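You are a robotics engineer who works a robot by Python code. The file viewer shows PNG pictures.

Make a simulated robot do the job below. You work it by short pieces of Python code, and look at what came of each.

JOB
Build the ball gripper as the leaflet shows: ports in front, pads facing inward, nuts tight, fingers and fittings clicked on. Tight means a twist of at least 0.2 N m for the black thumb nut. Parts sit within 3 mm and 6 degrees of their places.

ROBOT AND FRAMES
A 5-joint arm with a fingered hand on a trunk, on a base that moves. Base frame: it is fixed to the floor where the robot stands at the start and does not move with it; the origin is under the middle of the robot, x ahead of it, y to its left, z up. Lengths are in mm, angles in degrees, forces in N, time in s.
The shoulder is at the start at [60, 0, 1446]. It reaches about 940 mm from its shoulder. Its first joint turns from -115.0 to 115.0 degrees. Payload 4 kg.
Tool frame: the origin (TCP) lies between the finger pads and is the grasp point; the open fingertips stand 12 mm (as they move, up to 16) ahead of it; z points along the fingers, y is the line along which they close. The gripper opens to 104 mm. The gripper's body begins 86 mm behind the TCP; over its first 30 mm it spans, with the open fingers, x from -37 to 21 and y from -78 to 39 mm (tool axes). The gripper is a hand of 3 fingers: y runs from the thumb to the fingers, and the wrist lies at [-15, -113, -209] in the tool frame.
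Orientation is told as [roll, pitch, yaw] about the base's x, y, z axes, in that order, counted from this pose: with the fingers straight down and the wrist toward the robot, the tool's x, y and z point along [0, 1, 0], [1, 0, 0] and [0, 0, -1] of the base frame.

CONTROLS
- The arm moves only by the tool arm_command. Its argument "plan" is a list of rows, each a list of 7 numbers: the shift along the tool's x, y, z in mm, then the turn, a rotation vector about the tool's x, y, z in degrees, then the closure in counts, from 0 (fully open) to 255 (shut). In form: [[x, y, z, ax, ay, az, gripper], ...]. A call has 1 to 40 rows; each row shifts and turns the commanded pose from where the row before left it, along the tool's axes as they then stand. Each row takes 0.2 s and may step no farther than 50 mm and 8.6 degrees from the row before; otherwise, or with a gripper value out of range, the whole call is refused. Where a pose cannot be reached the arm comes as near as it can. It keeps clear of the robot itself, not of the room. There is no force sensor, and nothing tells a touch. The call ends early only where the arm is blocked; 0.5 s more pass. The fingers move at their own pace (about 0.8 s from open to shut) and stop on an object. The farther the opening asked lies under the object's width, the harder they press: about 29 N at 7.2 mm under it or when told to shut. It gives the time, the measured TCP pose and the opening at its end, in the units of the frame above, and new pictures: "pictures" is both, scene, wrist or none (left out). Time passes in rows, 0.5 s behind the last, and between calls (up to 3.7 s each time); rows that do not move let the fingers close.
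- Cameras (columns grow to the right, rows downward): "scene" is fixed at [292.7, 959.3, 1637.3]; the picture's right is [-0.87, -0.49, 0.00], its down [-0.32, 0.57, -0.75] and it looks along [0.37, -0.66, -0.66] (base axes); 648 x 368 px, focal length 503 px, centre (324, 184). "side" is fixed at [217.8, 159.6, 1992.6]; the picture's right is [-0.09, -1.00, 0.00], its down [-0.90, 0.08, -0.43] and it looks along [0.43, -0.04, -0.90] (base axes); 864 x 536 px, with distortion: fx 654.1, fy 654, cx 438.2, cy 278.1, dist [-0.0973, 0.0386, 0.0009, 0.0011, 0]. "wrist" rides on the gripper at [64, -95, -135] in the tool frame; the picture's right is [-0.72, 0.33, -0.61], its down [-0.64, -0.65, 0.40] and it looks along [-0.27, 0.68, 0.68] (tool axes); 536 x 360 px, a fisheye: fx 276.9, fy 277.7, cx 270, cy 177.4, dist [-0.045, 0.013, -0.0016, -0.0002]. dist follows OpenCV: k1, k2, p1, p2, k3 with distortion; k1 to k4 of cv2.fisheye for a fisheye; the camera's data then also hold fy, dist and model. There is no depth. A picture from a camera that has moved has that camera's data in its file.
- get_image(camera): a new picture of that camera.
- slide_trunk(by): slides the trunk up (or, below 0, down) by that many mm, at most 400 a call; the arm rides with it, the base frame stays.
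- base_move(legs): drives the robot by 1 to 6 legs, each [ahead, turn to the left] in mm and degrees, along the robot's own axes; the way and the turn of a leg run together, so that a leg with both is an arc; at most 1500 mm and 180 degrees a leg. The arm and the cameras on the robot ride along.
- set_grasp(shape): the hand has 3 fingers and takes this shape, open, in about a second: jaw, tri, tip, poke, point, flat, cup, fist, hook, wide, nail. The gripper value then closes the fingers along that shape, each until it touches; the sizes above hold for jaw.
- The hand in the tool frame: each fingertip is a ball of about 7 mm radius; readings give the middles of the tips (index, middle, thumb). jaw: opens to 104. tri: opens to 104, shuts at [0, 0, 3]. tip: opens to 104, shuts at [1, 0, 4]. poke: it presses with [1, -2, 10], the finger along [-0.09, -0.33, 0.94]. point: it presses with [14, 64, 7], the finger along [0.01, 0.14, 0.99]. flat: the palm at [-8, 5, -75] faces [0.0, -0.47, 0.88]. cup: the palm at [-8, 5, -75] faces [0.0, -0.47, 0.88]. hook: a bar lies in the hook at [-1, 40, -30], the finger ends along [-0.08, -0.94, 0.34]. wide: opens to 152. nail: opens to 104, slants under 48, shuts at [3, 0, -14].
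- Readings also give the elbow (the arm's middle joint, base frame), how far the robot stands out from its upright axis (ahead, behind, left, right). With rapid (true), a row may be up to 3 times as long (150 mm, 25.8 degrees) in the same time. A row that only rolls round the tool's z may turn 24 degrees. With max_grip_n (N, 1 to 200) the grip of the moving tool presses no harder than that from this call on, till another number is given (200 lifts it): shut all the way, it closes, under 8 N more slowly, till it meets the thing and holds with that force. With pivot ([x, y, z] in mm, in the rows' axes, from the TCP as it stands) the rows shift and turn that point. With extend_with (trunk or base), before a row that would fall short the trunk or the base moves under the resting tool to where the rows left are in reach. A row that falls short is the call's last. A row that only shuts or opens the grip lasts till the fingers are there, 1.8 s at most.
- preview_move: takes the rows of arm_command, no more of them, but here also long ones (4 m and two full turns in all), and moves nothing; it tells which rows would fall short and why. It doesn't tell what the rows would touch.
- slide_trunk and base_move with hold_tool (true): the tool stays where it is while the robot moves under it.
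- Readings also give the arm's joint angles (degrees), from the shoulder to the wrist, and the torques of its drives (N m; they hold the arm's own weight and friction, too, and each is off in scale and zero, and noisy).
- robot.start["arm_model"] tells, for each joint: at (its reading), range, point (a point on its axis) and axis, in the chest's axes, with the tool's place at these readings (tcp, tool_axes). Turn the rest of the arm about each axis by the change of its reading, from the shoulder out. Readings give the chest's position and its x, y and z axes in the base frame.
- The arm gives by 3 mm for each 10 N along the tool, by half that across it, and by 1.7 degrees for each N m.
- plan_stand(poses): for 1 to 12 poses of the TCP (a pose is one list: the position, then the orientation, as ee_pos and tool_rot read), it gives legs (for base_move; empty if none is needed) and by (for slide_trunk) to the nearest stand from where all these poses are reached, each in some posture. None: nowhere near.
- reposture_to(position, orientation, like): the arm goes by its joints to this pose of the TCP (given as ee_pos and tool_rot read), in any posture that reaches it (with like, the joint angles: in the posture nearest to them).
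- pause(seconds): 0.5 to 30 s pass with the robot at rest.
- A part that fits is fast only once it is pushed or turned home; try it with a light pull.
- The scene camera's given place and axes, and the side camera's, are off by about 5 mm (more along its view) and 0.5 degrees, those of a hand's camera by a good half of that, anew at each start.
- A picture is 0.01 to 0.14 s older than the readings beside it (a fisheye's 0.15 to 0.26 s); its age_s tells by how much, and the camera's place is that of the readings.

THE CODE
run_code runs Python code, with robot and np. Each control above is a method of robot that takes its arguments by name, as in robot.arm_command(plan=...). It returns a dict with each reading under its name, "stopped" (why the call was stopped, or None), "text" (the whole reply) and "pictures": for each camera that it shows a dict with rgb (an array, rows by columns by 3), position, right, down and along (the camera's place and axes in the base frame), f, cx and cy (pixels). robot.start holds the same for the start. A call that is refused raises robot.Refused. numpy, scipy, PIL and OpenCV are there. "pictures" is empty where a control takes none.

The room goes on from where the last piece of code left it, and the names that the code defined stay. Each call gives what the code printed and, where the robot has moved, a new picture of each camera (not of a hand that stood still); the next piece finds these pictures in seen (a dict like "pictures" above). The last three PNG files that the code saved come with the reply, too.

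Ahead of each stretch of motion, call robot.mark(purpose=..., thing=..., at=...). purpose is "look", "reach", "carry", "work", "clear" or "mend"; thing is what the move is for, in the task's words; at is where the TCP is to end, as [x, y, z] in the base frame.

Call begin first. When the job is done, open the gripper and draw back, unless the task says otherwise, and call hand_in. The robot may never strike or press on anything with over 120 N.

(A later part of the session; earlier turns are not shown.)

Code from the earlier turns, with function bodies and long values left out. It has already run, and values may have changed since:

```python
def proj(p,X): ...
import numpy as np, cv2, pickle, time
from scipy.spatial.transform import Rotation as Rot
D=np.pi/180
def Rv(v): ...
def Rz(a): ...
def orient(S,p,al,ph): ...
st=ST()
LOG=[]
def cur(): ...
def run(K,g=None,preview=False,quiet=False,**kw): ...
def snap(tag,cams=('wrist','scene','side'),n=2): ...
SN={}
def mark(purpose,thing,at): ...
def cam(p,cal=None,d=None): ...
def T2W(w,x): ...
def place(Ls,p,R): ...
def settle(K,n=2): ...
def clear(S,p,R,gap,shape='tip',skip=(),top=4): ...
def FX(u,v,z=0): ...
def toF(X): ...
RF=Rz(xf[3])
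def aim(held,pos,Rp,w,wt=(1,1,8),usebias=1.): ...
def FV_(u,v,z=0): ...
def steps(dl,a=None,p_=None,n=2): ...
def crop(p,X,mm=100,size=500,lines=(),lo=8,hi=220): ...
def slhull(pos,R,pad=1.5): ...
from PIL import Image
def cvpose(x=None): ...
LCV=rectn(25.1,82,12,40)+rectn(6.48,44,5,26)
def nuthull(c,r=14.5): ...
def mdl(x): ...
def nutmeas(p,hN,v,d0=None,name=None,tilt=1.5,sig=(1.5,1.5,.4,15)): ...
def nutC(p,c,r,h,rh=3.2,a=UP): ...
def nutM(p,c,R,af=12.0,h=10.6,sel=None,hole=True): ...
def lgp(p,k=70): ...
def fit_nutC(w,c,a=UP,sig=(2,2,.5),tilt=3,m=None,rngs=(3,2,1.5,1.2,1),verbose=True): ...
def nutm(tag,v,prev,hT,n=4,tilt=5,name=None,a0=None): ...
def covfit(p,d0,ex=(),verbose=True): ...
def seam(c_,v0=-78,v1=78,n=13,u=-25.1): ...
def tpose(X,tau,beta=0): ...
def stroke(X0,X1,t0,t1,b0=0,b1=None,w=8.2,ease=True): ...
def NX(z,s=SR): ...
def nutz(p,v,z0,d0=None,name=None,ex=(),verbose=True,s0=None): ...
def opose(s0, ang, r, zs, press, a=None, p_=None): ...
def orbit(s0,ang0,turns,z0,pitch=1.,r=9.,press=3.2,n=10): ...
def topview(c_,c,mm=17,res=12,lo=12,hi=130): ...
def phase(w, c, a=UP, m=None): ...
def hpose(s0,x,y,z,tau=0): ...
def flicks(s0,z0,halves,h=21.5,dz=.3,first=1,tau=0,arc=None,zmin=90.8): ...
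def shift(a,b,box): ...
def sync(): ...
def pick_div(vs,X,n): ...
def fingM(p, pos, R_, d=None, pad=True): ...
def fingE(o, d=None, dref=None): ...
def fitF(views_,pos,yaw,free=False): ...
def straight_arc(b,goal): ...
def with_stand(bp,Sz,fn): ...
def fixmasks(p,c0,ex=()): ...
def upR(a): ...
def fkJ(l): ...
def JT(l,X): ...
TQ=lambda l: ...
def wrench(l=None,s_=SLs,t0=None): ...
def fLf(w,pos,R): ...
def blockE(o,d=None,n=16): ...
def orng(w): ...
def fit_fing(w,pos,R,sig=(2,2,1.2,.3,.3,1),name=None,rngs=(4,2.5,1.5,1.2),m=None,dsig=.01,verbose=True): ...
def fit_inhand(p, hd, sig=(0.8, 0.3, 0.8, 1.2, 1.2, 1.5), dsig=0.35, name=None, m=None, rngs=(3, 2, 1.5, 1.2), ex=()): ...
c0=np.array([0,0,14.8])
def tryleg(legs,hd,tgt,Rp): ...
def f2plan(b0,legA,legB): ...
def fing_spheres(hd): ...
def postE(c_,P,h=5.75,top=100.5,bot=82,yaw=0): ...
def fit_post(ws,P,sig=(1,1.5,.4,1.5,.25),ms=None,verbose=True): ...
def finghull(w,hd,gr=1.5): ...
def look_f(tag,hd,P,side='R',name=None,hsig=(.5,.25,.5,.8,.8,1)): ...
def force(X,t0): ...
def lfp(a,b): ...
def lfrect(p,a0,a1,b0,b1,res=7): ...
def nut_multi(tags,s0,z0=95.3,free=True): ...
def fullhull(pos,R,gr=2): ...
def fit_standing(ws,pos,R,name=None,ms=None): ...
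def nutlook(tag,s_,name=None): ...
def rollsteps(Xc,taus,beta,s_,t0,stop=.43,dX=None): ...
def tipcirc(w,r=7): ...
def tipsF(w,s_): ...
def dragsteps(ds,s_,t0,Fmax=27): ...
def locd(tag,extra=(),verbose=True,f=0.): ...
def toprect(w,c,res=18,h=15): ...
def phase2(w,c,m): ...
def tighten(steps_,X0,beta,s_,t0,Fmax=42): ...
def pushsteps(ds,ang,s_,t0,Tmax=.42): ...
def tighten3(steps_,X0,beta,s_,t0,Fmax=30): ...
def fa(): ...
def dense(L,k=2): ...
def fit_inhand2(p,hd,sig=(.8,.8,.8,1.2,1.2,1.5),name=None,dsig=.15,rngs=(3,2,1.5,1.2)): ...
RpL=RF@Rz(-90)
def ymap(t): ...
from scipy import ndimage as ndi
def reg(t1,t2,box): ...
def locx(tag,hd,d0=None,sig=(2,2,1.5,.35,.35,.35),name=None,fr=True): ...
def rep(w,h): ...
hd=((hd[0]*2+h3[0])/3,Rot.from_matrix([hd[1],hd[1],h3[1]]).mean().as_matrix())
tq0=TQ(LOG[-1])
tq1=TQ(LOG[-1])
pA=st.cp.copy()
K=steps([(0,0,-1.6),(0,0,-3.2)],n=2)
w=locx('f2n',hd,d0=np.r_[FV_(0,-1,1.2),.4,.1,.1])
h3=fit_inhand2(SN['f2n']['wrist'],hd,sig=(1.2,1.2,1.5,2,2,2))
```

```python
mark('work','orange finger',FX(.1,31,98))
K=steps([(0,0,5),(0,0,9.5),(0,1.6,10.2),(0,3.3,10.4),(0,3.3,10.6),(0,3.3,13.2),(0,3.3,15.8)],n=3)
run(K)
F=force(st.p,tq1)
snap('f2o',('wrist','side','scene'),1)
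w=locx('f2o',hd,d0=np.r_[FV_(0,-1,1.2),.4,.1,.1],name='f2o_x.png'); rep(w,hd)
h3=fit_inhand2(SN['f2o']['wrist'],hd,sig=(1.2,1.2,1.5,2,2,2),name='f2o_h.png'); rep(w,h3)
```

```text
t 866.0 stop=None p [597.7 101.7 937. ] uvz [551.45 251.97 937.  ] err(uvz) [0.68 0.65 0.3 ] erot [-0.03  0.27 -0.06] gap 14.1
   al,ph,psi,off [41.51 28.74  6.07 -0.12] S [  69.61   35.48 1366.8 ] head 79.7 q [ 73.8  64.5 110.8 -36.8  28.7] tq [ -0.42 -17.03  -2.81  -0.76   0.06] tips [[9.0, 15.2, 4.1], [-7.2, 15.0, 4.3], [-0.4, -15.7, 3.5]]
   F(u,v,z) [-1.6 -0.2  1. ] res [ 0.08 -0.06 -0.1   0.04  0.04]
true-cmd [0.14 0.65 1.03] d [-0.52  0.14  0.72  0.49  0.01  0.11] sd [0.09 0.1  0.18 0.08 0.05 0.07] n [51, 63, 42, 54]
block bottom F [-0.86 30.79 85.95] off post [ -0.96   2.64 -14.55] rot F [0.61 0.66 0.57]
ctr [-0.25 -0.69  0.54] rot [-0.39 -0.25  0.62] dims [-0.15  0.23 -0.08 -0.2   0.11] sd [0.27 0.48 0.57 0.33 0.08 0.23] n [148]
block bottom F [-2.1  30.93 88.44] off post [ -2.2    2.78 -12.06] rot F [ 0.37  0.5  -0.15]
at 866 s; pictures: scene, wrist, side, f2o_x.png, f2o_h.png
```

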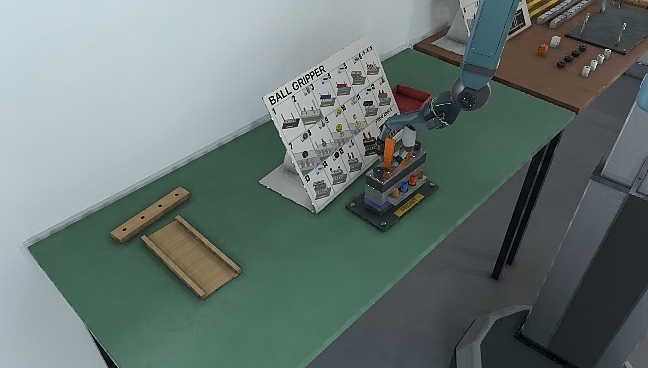

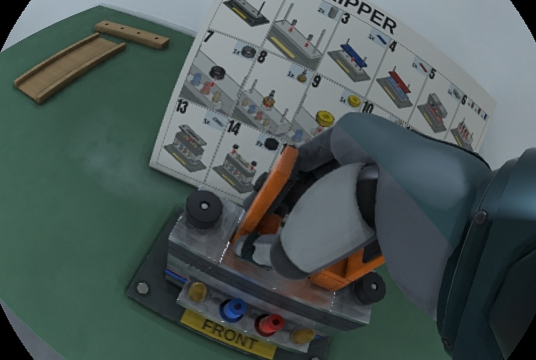

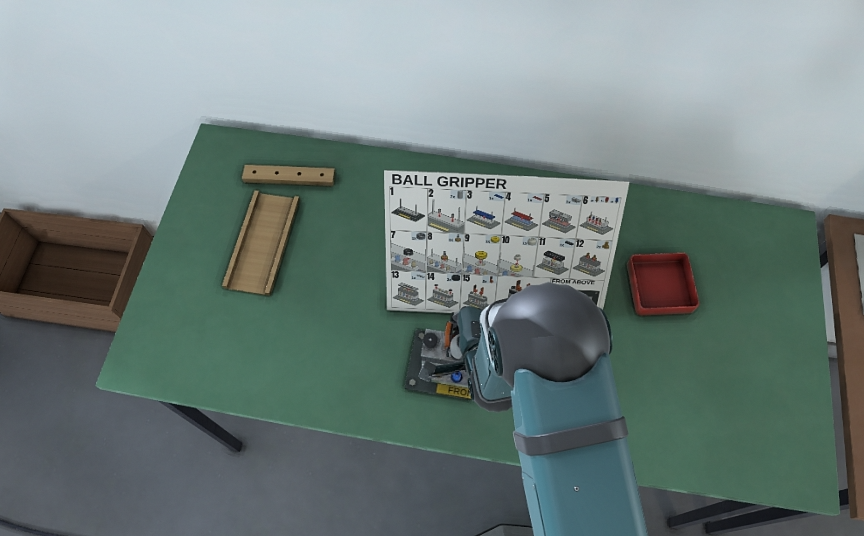

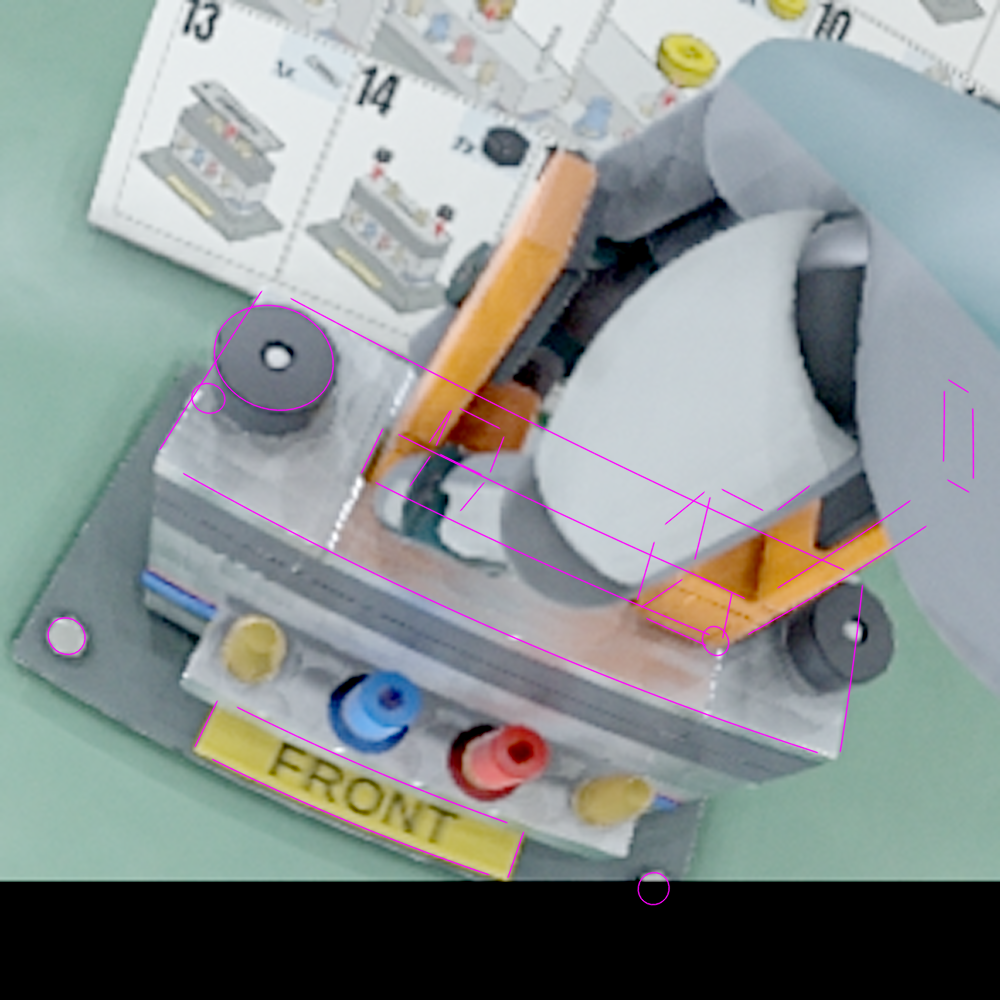

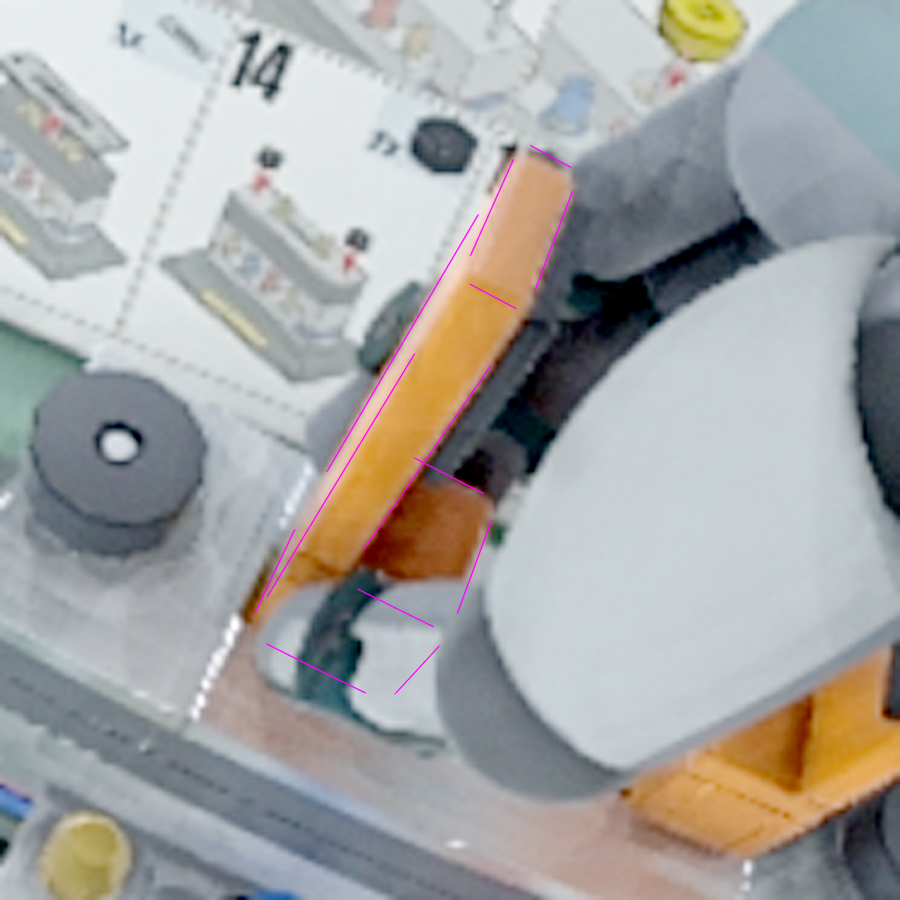

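```python
pB=st.cp.copy()
mark('work','orange finger',FX(.1,31,120))
K=steps([(0.2,0,5),(0.3,0,11),(0.3,0,16),(0.3,0,19)],n=3)
run(K)
F=force(st.p,tq1)
snap('f2p',('wrist','side','scene'),2)
PL=np.array([.1,31.0,100.5])
w=locx('f2p',hd,d0=np.r_[FV_(0,-.5,1.2),.4,.1,.1],name='f2p_x.png'); rep(w,hd)
h3=fit_inhand2(SN['f2p']['wrist'],hd,sig=(1.2,1.2,1.5,2,2,2),name='f2p_h.png'); rep(w,h3)
pos=T2W(w,h3[0]); Rk=w['tR']@h3[1]
ims=[]
for c in('side','scene'):
    c_=cam(SN['f2p'][c]); o=(c_['position']-pos)@Rk
    Lf=place(dense(fingE(o)),pos,Rk)
    ims.append(crop(c_,pos+[0,0,25],55,900,lines=list(Lf)+list(place(LCV,*cvpose()))+postE(c_,PL),lo=10,hi=230))
Image.fromarray(np.hstack(ims)).save('f2p_fixed.png')
```

```text
t 867.5 stop=None p [597.3 102.  955.5] uvz [550.99 252.16 955.5 ] err(uvz) [-0.09  0.84 -0.2 ] erot [-0.11  0.24 -0.07] gap 14.2
   al,ph,psi,off [41.51 28.77  6.1  -0.15] S [  69.6    35.57 1366.8 ] head 79.7 q [ 73.8  61.3 112.9 -35.8  28.7] tq [ -0.28 -16.74  -2.88  -0.75   0.02] tips [[9.0, 15.2, 4.1], [-7.5, 14.1, 3.9], [3.5, -16.9, 2.9]]
   F(u,v,z) [-2.2 -0.1  2. ] res [ 0.03 -0.1  -0.08  0.02  0.01]
true-cmd [-0.29  0.    0.65] d [-0.41 -0.76  0.85  0.6   0.06  0.07] sd [0.09 0.12 0.17 0.08 0.05 0.07] n [48, 63, 39, 70]
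block bottom F [ -1.01  30.17 104.58] off post [-1.11 -0.83  4.08] rot F [0.71 0.74 0.53]
ctr [-0.93 -1.86  0.43] rot [ 4.44 -0.62 -4.66] dims [ 0.07  0.13 -0.04  0.08  0.07] sd [0.26 0.45 0.56 0.33 0.13 0.31] n [112]
block bottom F [ -4.18  29.52 106.97] off post [-4.28 -1.48  6.47] rot F [0.08 3.47 6.36]
at 868 s; pictures: scene, wrist, side, f2p_x.png, f2p_h.png, f2p_fixed.png
```

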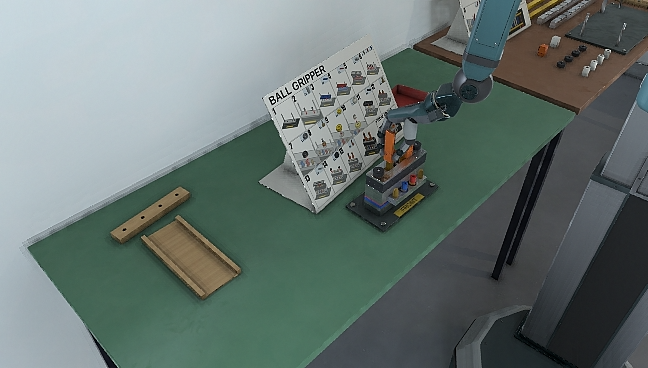

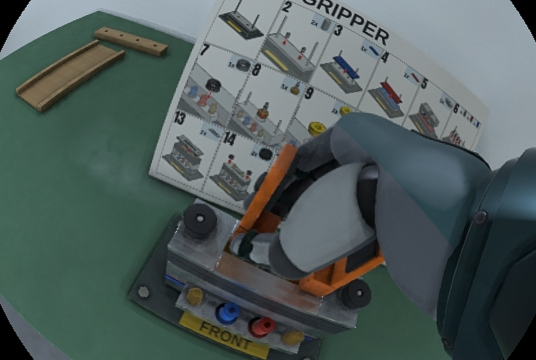

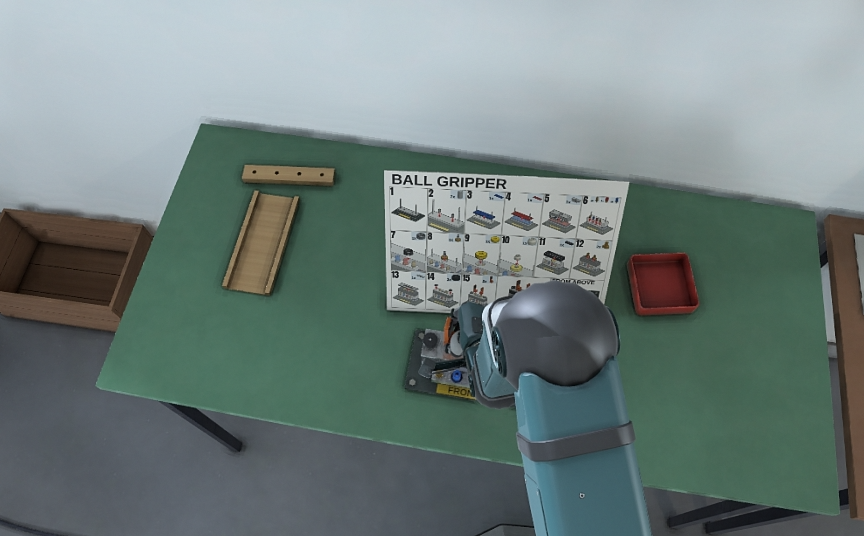

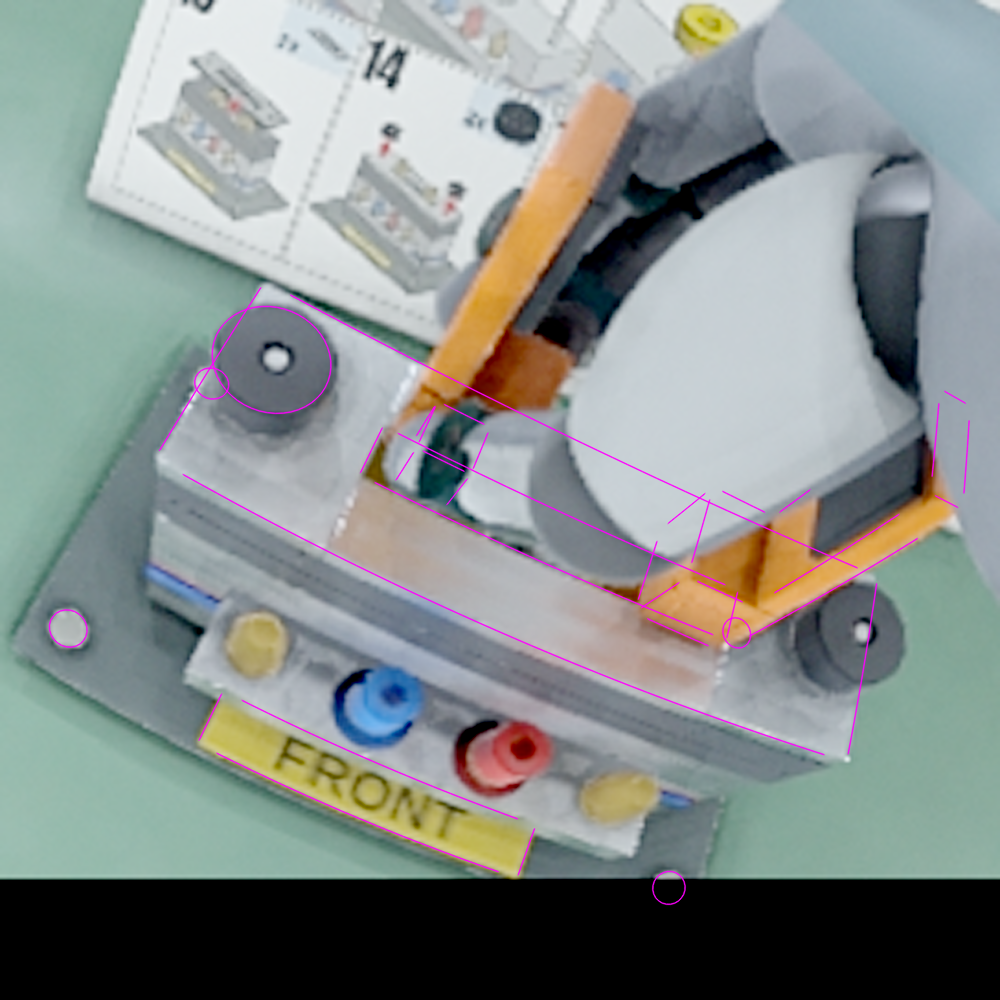

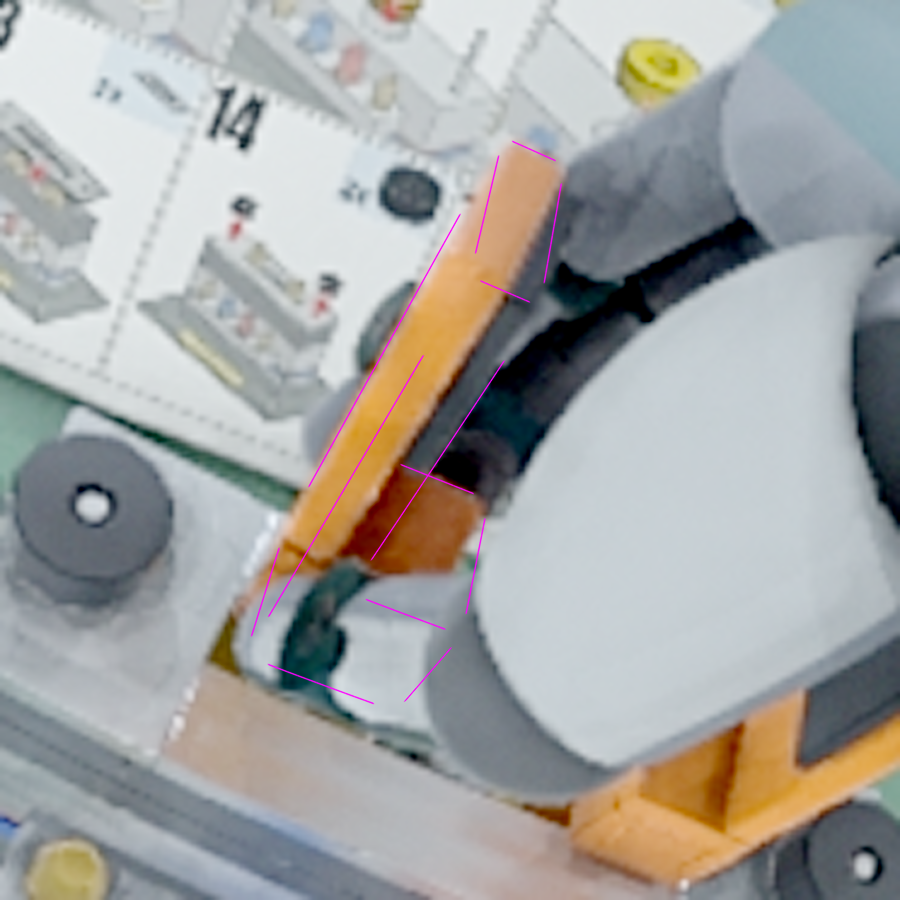

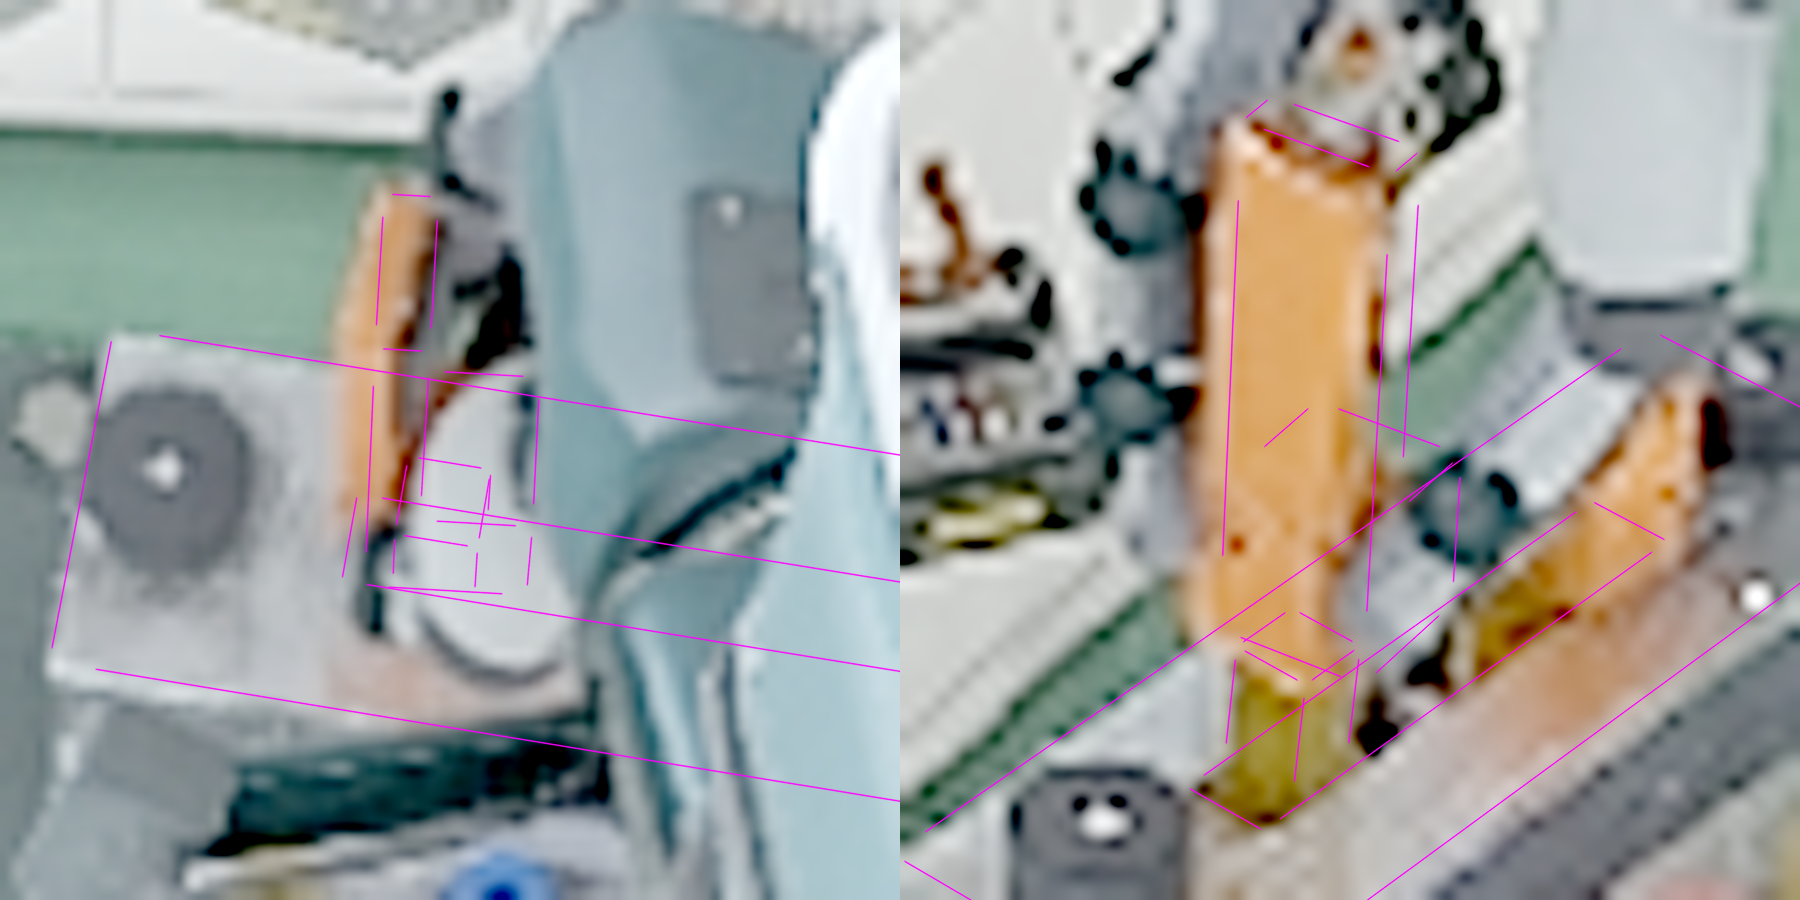

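```python
wp=w
up_t=hd[1][:,2]
res_=[]
for yaw in(-4,-7,-10):
  for dx in(1,2.5):
    Cc=hd[0]+hd[1]@c0+np.array([dx,-.3,-1]); R2=hd[1]@Rz(yaw)
    h0=(Cc-R2@c0,R2)
    print(yaw,dx,end=' ')
    h=fit_inhand2(SN['f2p']['wrist'],h0,sig=(1.2,1.,1.2,2,2,3)); rep(wp,h); res_.append(h)
h=res_[3]
h=fit_inhand2(SN['f2p']['wrist'],h,sig=(1.2,1.,1.2,2,2,3),name='f2p_h2.png'); rep(wp,h)
pos=T2W(wp,h[0]); Rk=wp['tR']@h[1]
ims=[]
for c in('side','scene'):
    c_=cam(SN['f2p'][c]); o=(c_['position']-pos)@Rk
    Lf=place(dense(fingE(o)),pos,Rk)
    ims.append(crop(c_,pos+[0,0,25],55,900,lines=list(Lf)+postE(c_,PL),lo=10,hi=230))
Image.fromarray(np.hstack(ims)).save('f2p_fixed2.png')
```

```text
-4 1 ctr [0.3  0.53 2.84] rot [ 1.77 -0.2   0.62] dims [-0.   -0.06  0.02  0.03 -0.03] sd [0.24 0.44 0.52 0.34 0.08 0.22] n [148]
block bottom F [ -1.49  31.57 105.1 ] off post [-1.59  0.57  4.6 ] rot F [ 0.48  2.64 -3.49]
-4 2.5 ctr [0.44 0.29 2.62] rot [ 1.57 -0.2   0.57] dims [-0.05 -0.03  0.01  0.01 -0.03] sd [0.24 0.44 0.52 0.35 0.08 0.22] n [147]
block bottom F [ -1.68  31.64 105.35] off post [-1.78  0.64  4.85] rot F [ 0.48  2.43 -3.51]
-7 1 ctr [0.16 0.6  2.9 ] rot [ 2.7  -0.24 -1.83] dims [-0.06 -0.04  0.02  0.04 -0.03] sd [0.26 0.44 0.52 0.36 0.15 0.39] n [117]
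block bottom F [ -1.45  31.41 105.  ] off post [-1.55  0.41  4.5 ] rot F [ 0.33  2.74 -3.87]
-7 2.5 ctr [0.21 0.58 2.81] rot [ 2.63 -0.24 -1.91] dims [-0.06 -0.09  0.02  0.04 -0.04] sd [0.26 0.44 0.53 0.36 0.15 0.39] n [117]
block bottom F [ -1.45  31.43 105.1 ] off post [-1.55  0.43  4.6 ] rot F [ 0.33  2.65 -3.82]
-10 1 ctr [-0.61 -0.11  1.44] rot [ 2.06 -1.04 -2.24] dims [ 0.18 -0.03  0.02  0.05 -0.01] sd [0.25 0.43 0.52 0.37 0.11 0.28] n [120]
block bottom F [ -2.02  30.03 106.11] off post [-2.12 -0.97  5.61] rot F [-0.51  1.97 -6.7 ]
-10 2.5 ctr [0.1  0.57 2.7 ] rot [ 3.13 -0.4  -3.89] dims [-0.22 -0.03  0.01  0.07 -0.02] sd [0.26 0.45 0.53 0.37 0.14 0.36] n [119]
block bottom F [ -1.43  31.23 105.16] off post [-1.53  0.23  4.66] rot F [ 0.07  2.49 -4.78]
ctr [-0.01  0.93  3.29] rot [0.2  0.01 0.07] dims [-0.03 -0.03  0.02  0.06 -0.03] sd [0.26 0.44 0.52 0.36 0.16 0.39] n [117]
block bottom F [ -1.16  31.38 104.59] off post [-1.26  0.38  4.09] rot F [ 0.34  2.87 -3.81]
at 868 s; pictures: f2p_h2.png, f2p_fixed2.png
```

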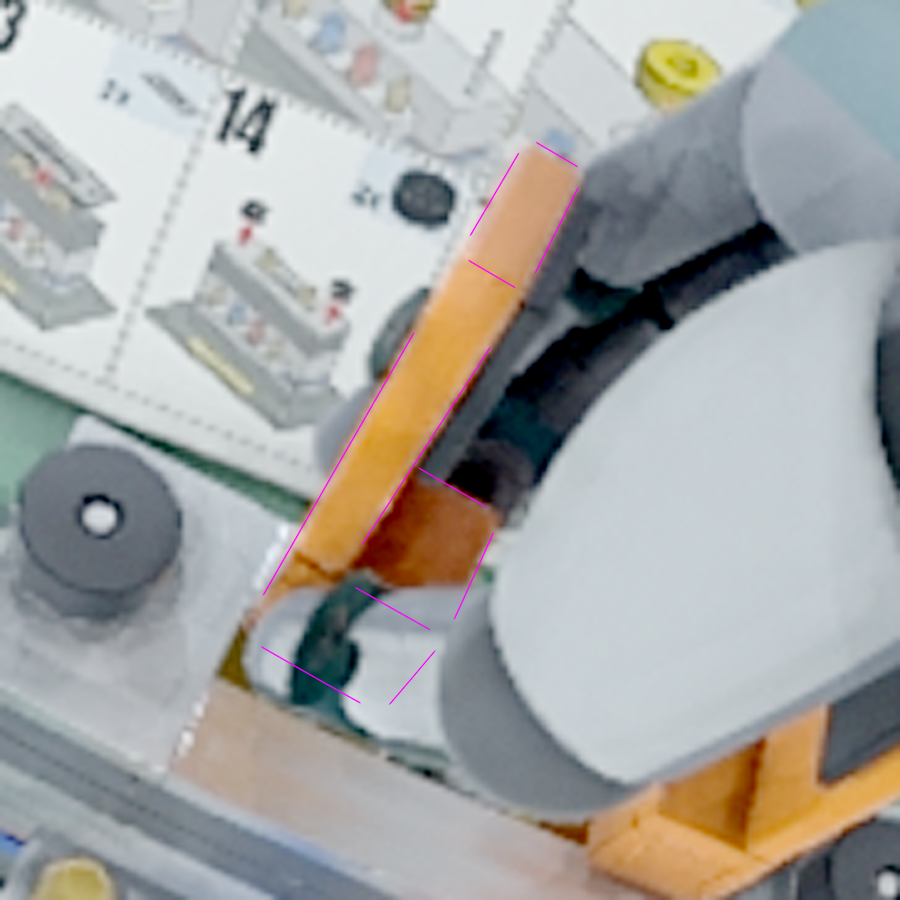

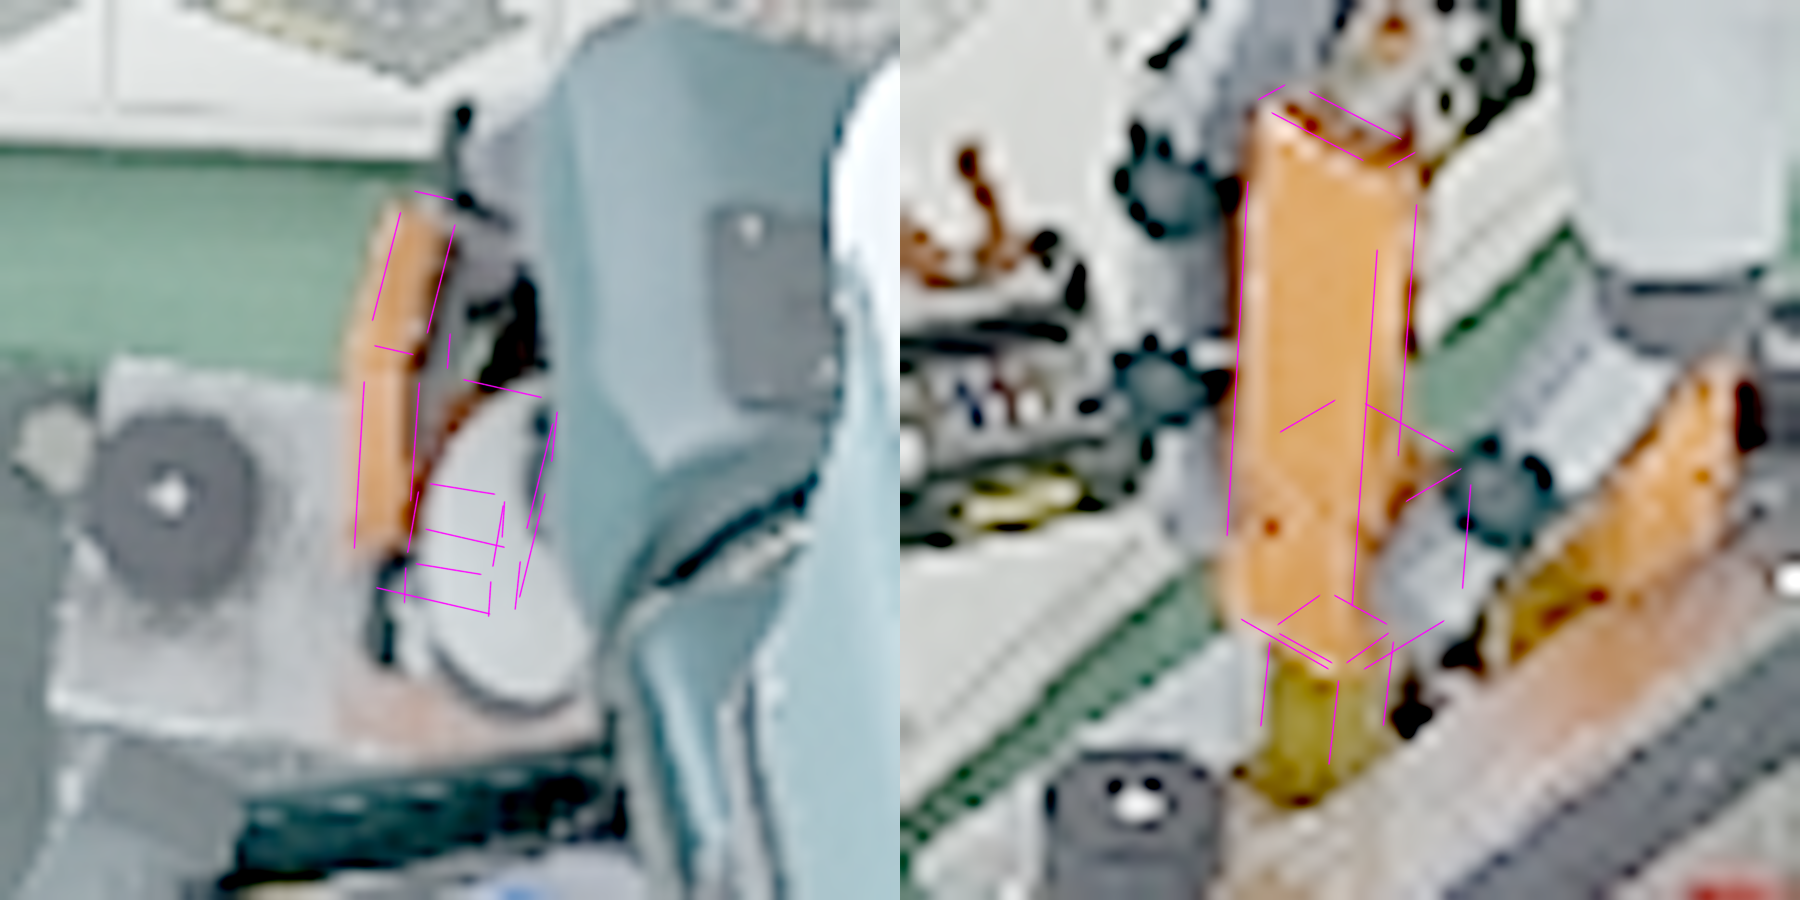

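```python
hp=((res_[0][0]+res_[1][0]+res_[2][0]+h[0])/4,Rot.from_matrix([res_[0][1],res_[1][1],res_[2][1],h[1]]).mean().as_matrix()); rep(wp,hp)
def ymap2(p):
    I=np.asarray(p['rgb'],np.float32); return ((I[...,0]+I[...,1])/2-I[...,2])/(I.mean(2)+20)
cs=cam(SN['f2p']['scene'])
print(proj(cs,FX(0,28.15,88)),proj(cs,FX(0,31,88)),proj(cs,FX(1,28.15,88)))
def prof(p,z=(84,86,88)):
    A=ymap2(p); out=[]
    for zz in z:
        q=proj(cs,FX(5.75,28.15+5.75,zz))[0]; xs=q[0]+np.arange(-4,9.1,.5); out.append(ndi.map_coordinates(A,[np.full_like(xs,q[1]),xs],order=1))
    return np.mean(out,0)
for t in ('f2i','f2j','f2k2','f2p'):
    if 'scene' in SN[t]:
        pr=prof(SN[t]['scene']); print(t,pr.round(2))
for wt in ((5,5,1),(1,1,1),(1,1,1.5)):
    gl,a,p_=aim(hp,FX(-1.1,30.6,102.3),RpL,wp,wt=wt)
print(cur()[3:])
ims=[crop(cam(SN[t]['scene']),FX(0,30,90),22,600,lines=postE(cs,[.1,v_]),lo=10,hi=230) for t,v_ in(('f2j',28.15),('f2k2',28.15),('f2p',31))]
Image.fromarray(np.hstack(ims)).save('f2p_post.png')
```

```text
block bottom F [ -1.45  31.5  105.01] off post [-1.55  0.5   4.51] rot F [ 0.41  2.67 -3.67]
[[389.85 163.61]] [[389.07 164.16]] [[389.51 163.42]]
f2j [-0.05 -0.06 -0.05 -0.05 -0.05 -0.03 -0.    0.06  0.18  0.37  0.51  0.59  0.65  0.68  0.71  0.72  0.7   0.63  0.58  0.55  0.5   0.43  0.37  0.34  0.28  0.14  0.05]
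f2k2 [-0.06 -0.06 -0.06 -0.06 -0.05 -0.04 -0.01  0.06  0.18  0.38  0.53  0.61  0.66  0.67  0.69  0.71  0.69  0.65  0.61  0.57  0.52  0.45  0.38  0.33  0.26  0.14  0.06]
f2p [-0.06 -0.06 -0.06 -0.05 -0.02  0.04  0.16  0.36  0.51  0.6   0.66  0.69  0.71  0.74  0.71  0.63  0.58  0.56  0.51  0.4   0.33  0.3   0.26  0.17  0.09  0.05  0.03]
aim: move [-0.44 -0.74 -2.71] al,ph 44.07907992765313 26.458499778085795 rest rot [ 0.03 -0.09 -2.04]
aim: move [-0.52 -0.48 -2.7 ] al,ph 44.04010725103385 25.05485058764983 rest rot [ 0.37 -1.   -0.93]
aim: move [-0.55 -0.39 -2.7 ] al,ph 44.01921822230798 24.567634895468114 rest rot [ 0.48 -1.32 -0.54]
[41.77 28.61]
at 868 s; pictures: f2p_post.png
```

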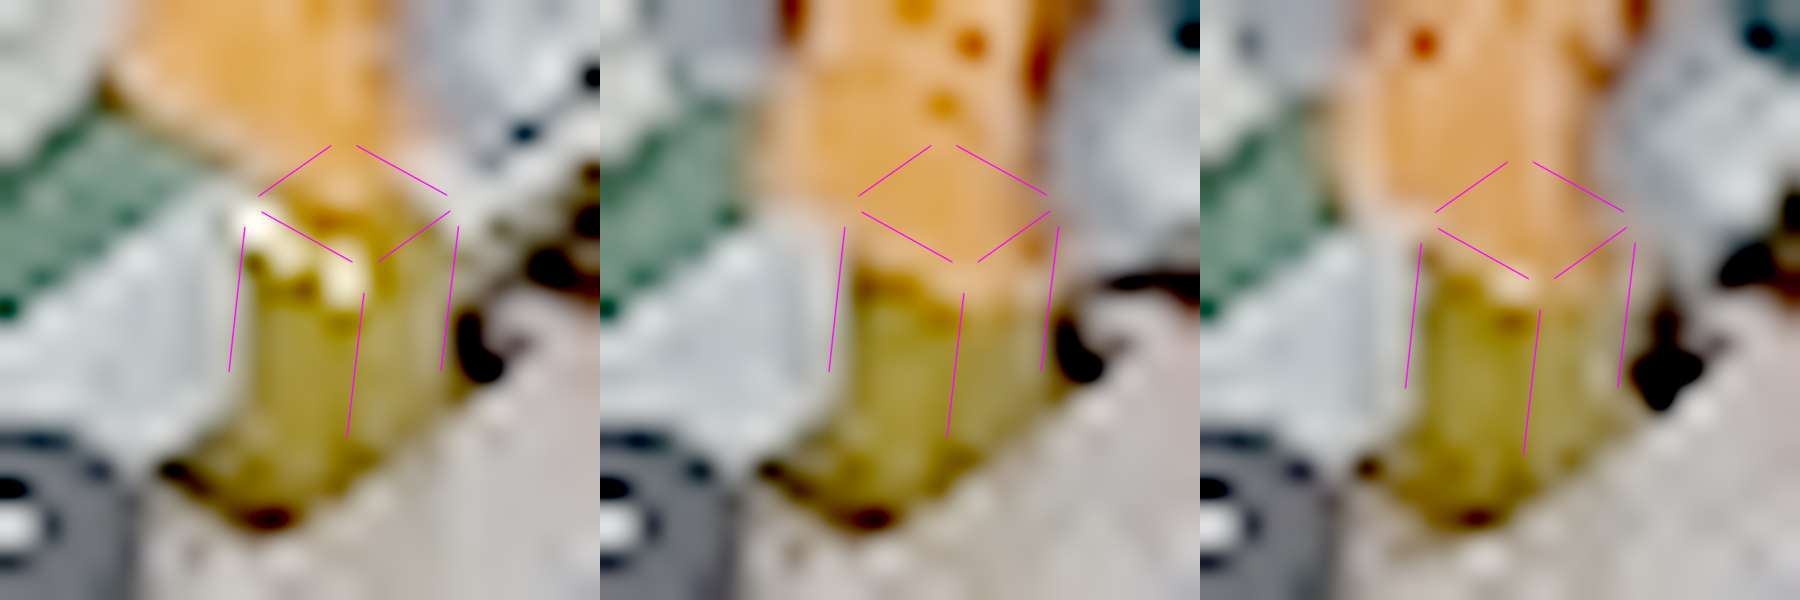

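```python
PL=np.array([.1,31.35,100.5])
Rb=Rv(RF@np.array([.5,.7,-1.0])*D)@RpL
gl,a,p_=aim(hp,FX(-.9,31.1,102.3),Rb,wp,wt=(1,1,1))
k=cur(); mid=(k+np.r_[gl,a,p_])/2; mid[2]=k[2]-.8
K=settle(np.array([mid,np.r_[gl,a,p_]]),3)
HELD=fing_spheres(hp)
print(clear(st.S,gl-[0,0,21],orient(st.S,gl,a,p_)[0],15,'tri',('table','postL','stack'),6)[0])
mark('work','orange finger',FX(.1,31.3,97))
run(K)
tq2=TQ(LOG[-1]); F=force(st.p,tq1)
snap('f2q',('wrist','side','scene'),2)
w=locx('f2q',hp,d0=np.r_[FV_(0,-.5,1.2),.4,.1,.1]); rep(w,hp)
h3=fit_inhand2(SN['f2q']['wrist'],hp,sig=(1.2,1.2,1.5,2,2,2),name='f2q_h.png'); rep(w,h3)
pos=T2W(w,h3[0]); Rk=w['tR']@h3[1]
ims=[]
for c in('side','scene'):
    c_=cam(SN['f2q'][c]); o=(c_['position']-pos)@Rk
    Lf=place(dense(fingE(o)),pos,Rk)
    ims.append(crop(c_,pos+[0,0,25],55,900,lines=list(Lf)+postE(c_,PL),lo=10,hi=230))
Image.fromarray(np.hstack(ims)).save('f2q_fixed.png')
```

```text
aim: move [-0.12 -0.16 -2.7 ] al,ph 43.60377971976049 26.256762782937123 rest rot [ 0.36 -0.88 -0.84]
[(12.1, 'nutL', 'index'), (13.8, 'fRblade', 'palm'), (25.7, 'fRblock', 'middle'), (39.6, 'silLp', 'held'), (42.1, 'bluep', 'held'), (52.7, 'redp', 'held')]
t 868.6 stop=None p [597.9 100.8 952.9] uvz [551.88 251.15 952.9 ] err(uvz) [ 0.92 -0.01 -0.09] erot [-0.1   0.23 -0.03] gap 14.2
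   al,ph,psi,off [43.35 26.25  6.02 -0.  ] S [  69.6    35.57 1366.8 ] head 79.7 q [ 73.7  62.2 113.1 -38.7  26.2] tq [ -0.25 -16.57  -2.71  -0.74   0.07] tips [[9.0, 15.2, 4.1], [-7.5, 14.1, 3.9], [3.5, -16.9, 2.9]]
   F(u,v,z) [-1.8 -0.   1.4] res [0.14 0.24 0.01 0.03 0.06]
true-cmd [0.57 0.05 0.82] d [-0.31  0.15  0.92  0.39 -0.01  0.15] sd [0.1  0.12 0.18 0.08 0.06 0.08] n [52, 54, 42, 68]
block bottom F [  0.    31.1  102.47] off post [-0.1  -0.25  1.97] rot F [-0.56  0.22 -1.75]
ctr [-0.05  1.27  3.92] rot [ 0.83 -0.14  0.85] dims [-0.05 -0.07  0.03  0.14 -0.04] sd [0.27 0.46 0.54 0.36 0.16 0.39] n [119]
block bottom F [  0.46  31.13 101.47] off post [ 0.36 -0.22  0.97] rot F [-0.69  1.27 -2.31]
at 869 s; pictures: scene, wrist, side, f2q_h.png, f2q_fixed.png
```

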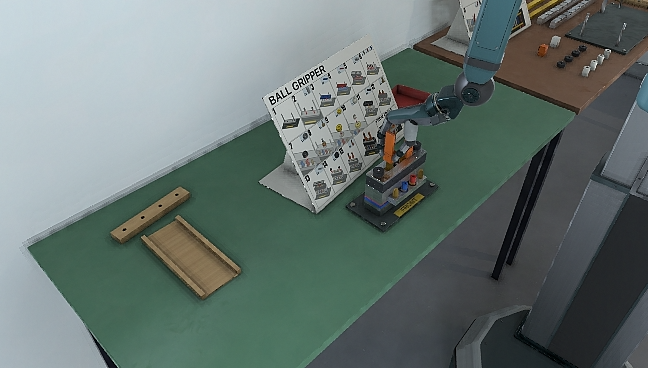

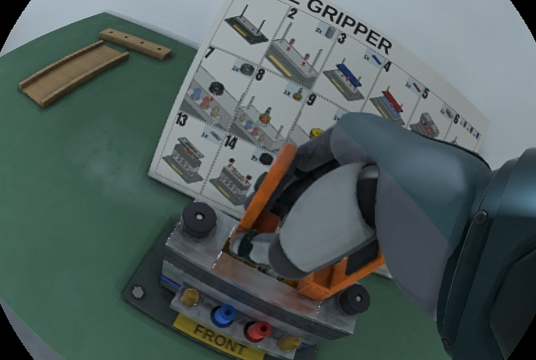

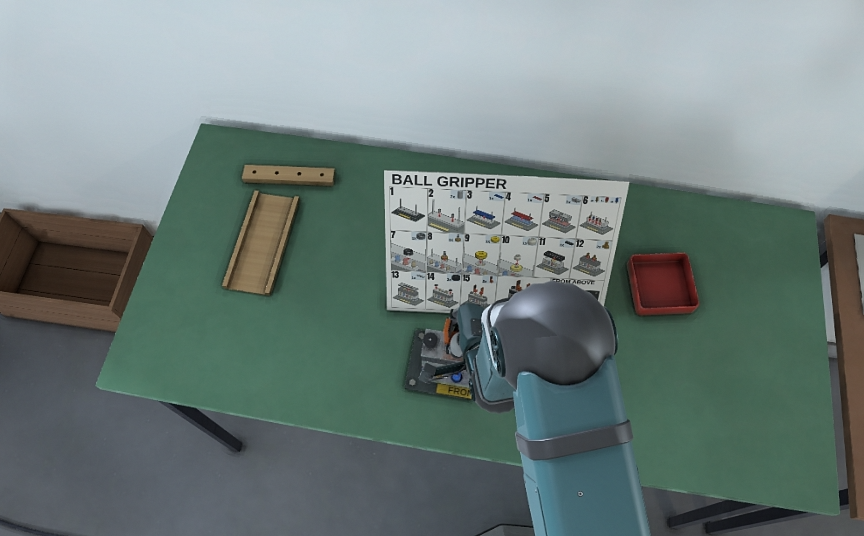

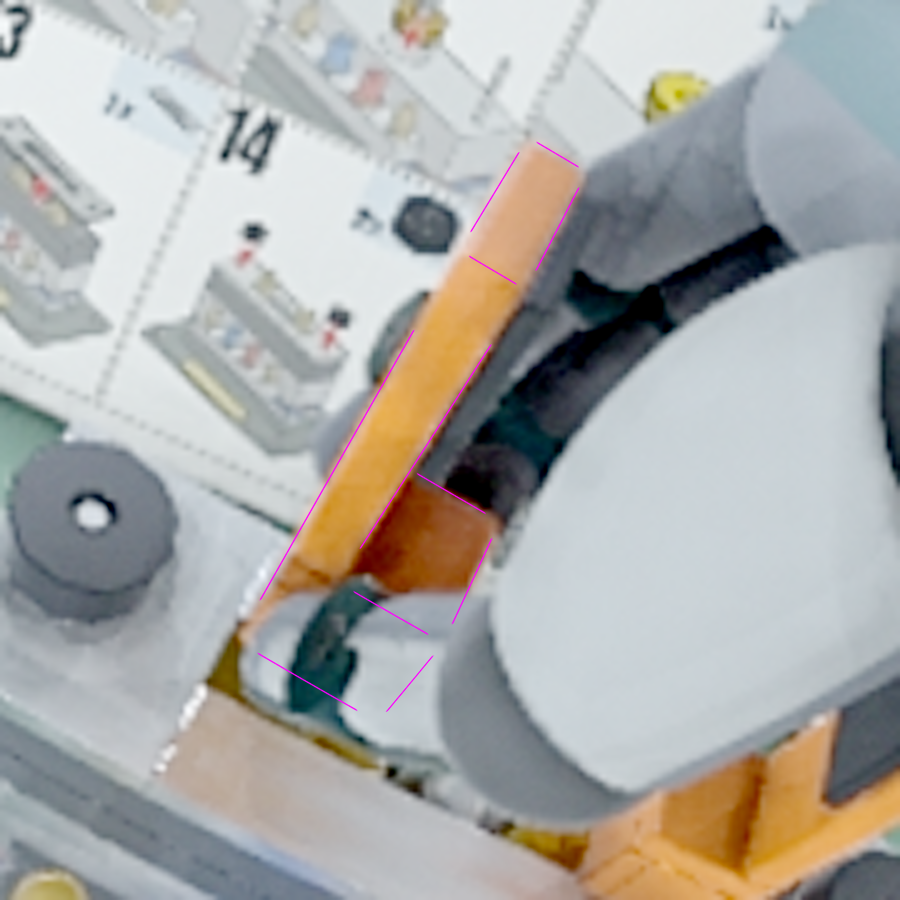

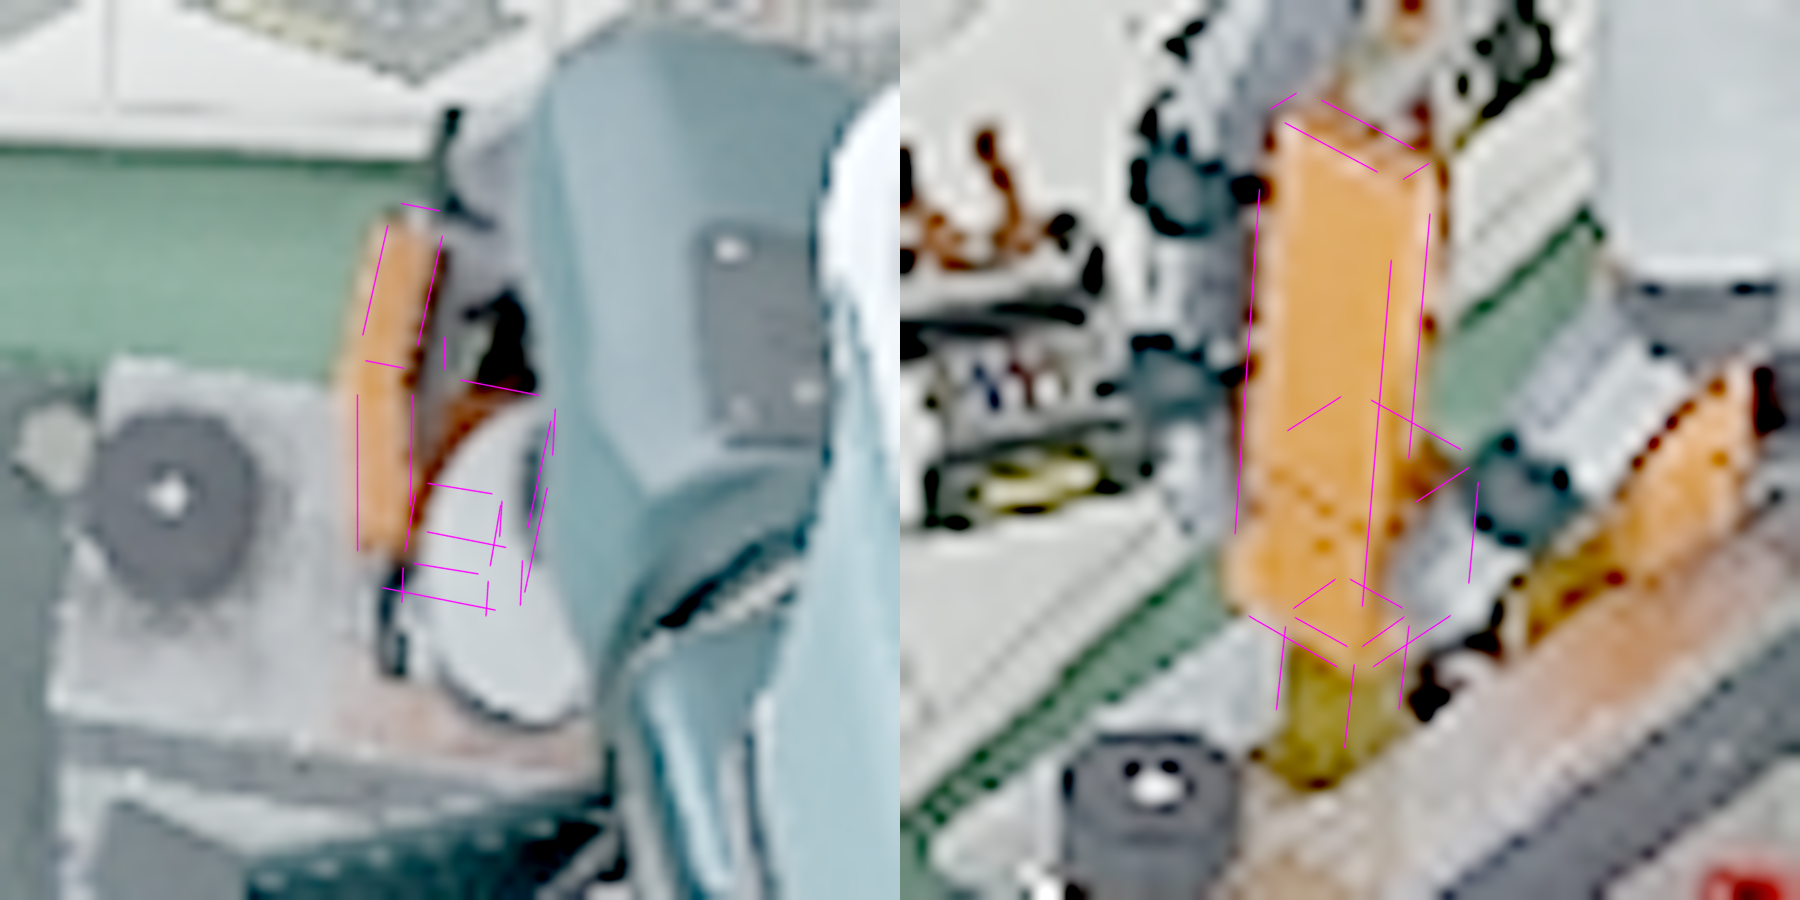

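```python
K=steps([(-.6,-.1,-1),(-.65,-.2,-3),(-.65,-.2,-5.2),(-.65,-.2,-7)],n=3)
run(K)
F=force(st.p,tq2)
snap('f2r',('wrist',),1)
w=locx('f2r',hp,d0=np.r_[FV_(0,-.5,1.2),.4,.1,.1]); rep(w,hp)
h3=fit_inhand2(SN['f2r']['wrist'],hp,sig=(1.2,1.2,1.5,2,2,2),name='f2r_h.png'); rep(w,h3)
```

```text
t 870.1 stop=None p [596.1 101.6 945.9] uvz [549.93 251.46 945.9 ] err(uvz) [-0.38  0.5  -0.09] erot [ 0.    0.13 -0.03] gap 14.2
   al,ph,psi,off [43.48 26.38  6.15 -0.05] S [  69.72   35.5  1366.8 ] head 79.7 q [ 73.7  63.3 112.6 -39.3  26.2] tq [ -0.64 -16.51  -2.08  -0.6    0.01] tips [[10.0, 16.0, 4.3], [-6.6, 15.3, 4.3], [1.4, -16.3, 2.5]]
   F(u,v,z) [ 1.4  0.1 -0.6] res [-0.13 -0.18  0.01 -0.03 -0.05]
true-cmd [ 0.13 -0.47  1.2 ] d [ 0.24 -1.07  1.29  0.4   0.15  0.08] sd [0.09 0.11 0.17 0.08 0.05 0.07] n [53, 58, 44, 62]
block bottom F [-1.1  30.39 95.84] off post [-1.2  -0.96 -4.66] rot F [-0.5   0.27 -1.81]
ctr [-0.26  1.25  3.7 ] rot [ 0.41  0.34 -1.31] dims [-0.11 -0.11  0.03  0.28 -0.04] sd [0.28 0.47 0.55 0.37 0.16 0.42] n [117]
block bottom F [-0.39 30.24 94.98] off post [-0.49 -1.11 -5.52] rot F [-0.24  0.26 -0.42]
at 870 s; pictures: scene, wrist, side, f2r_h.png
```

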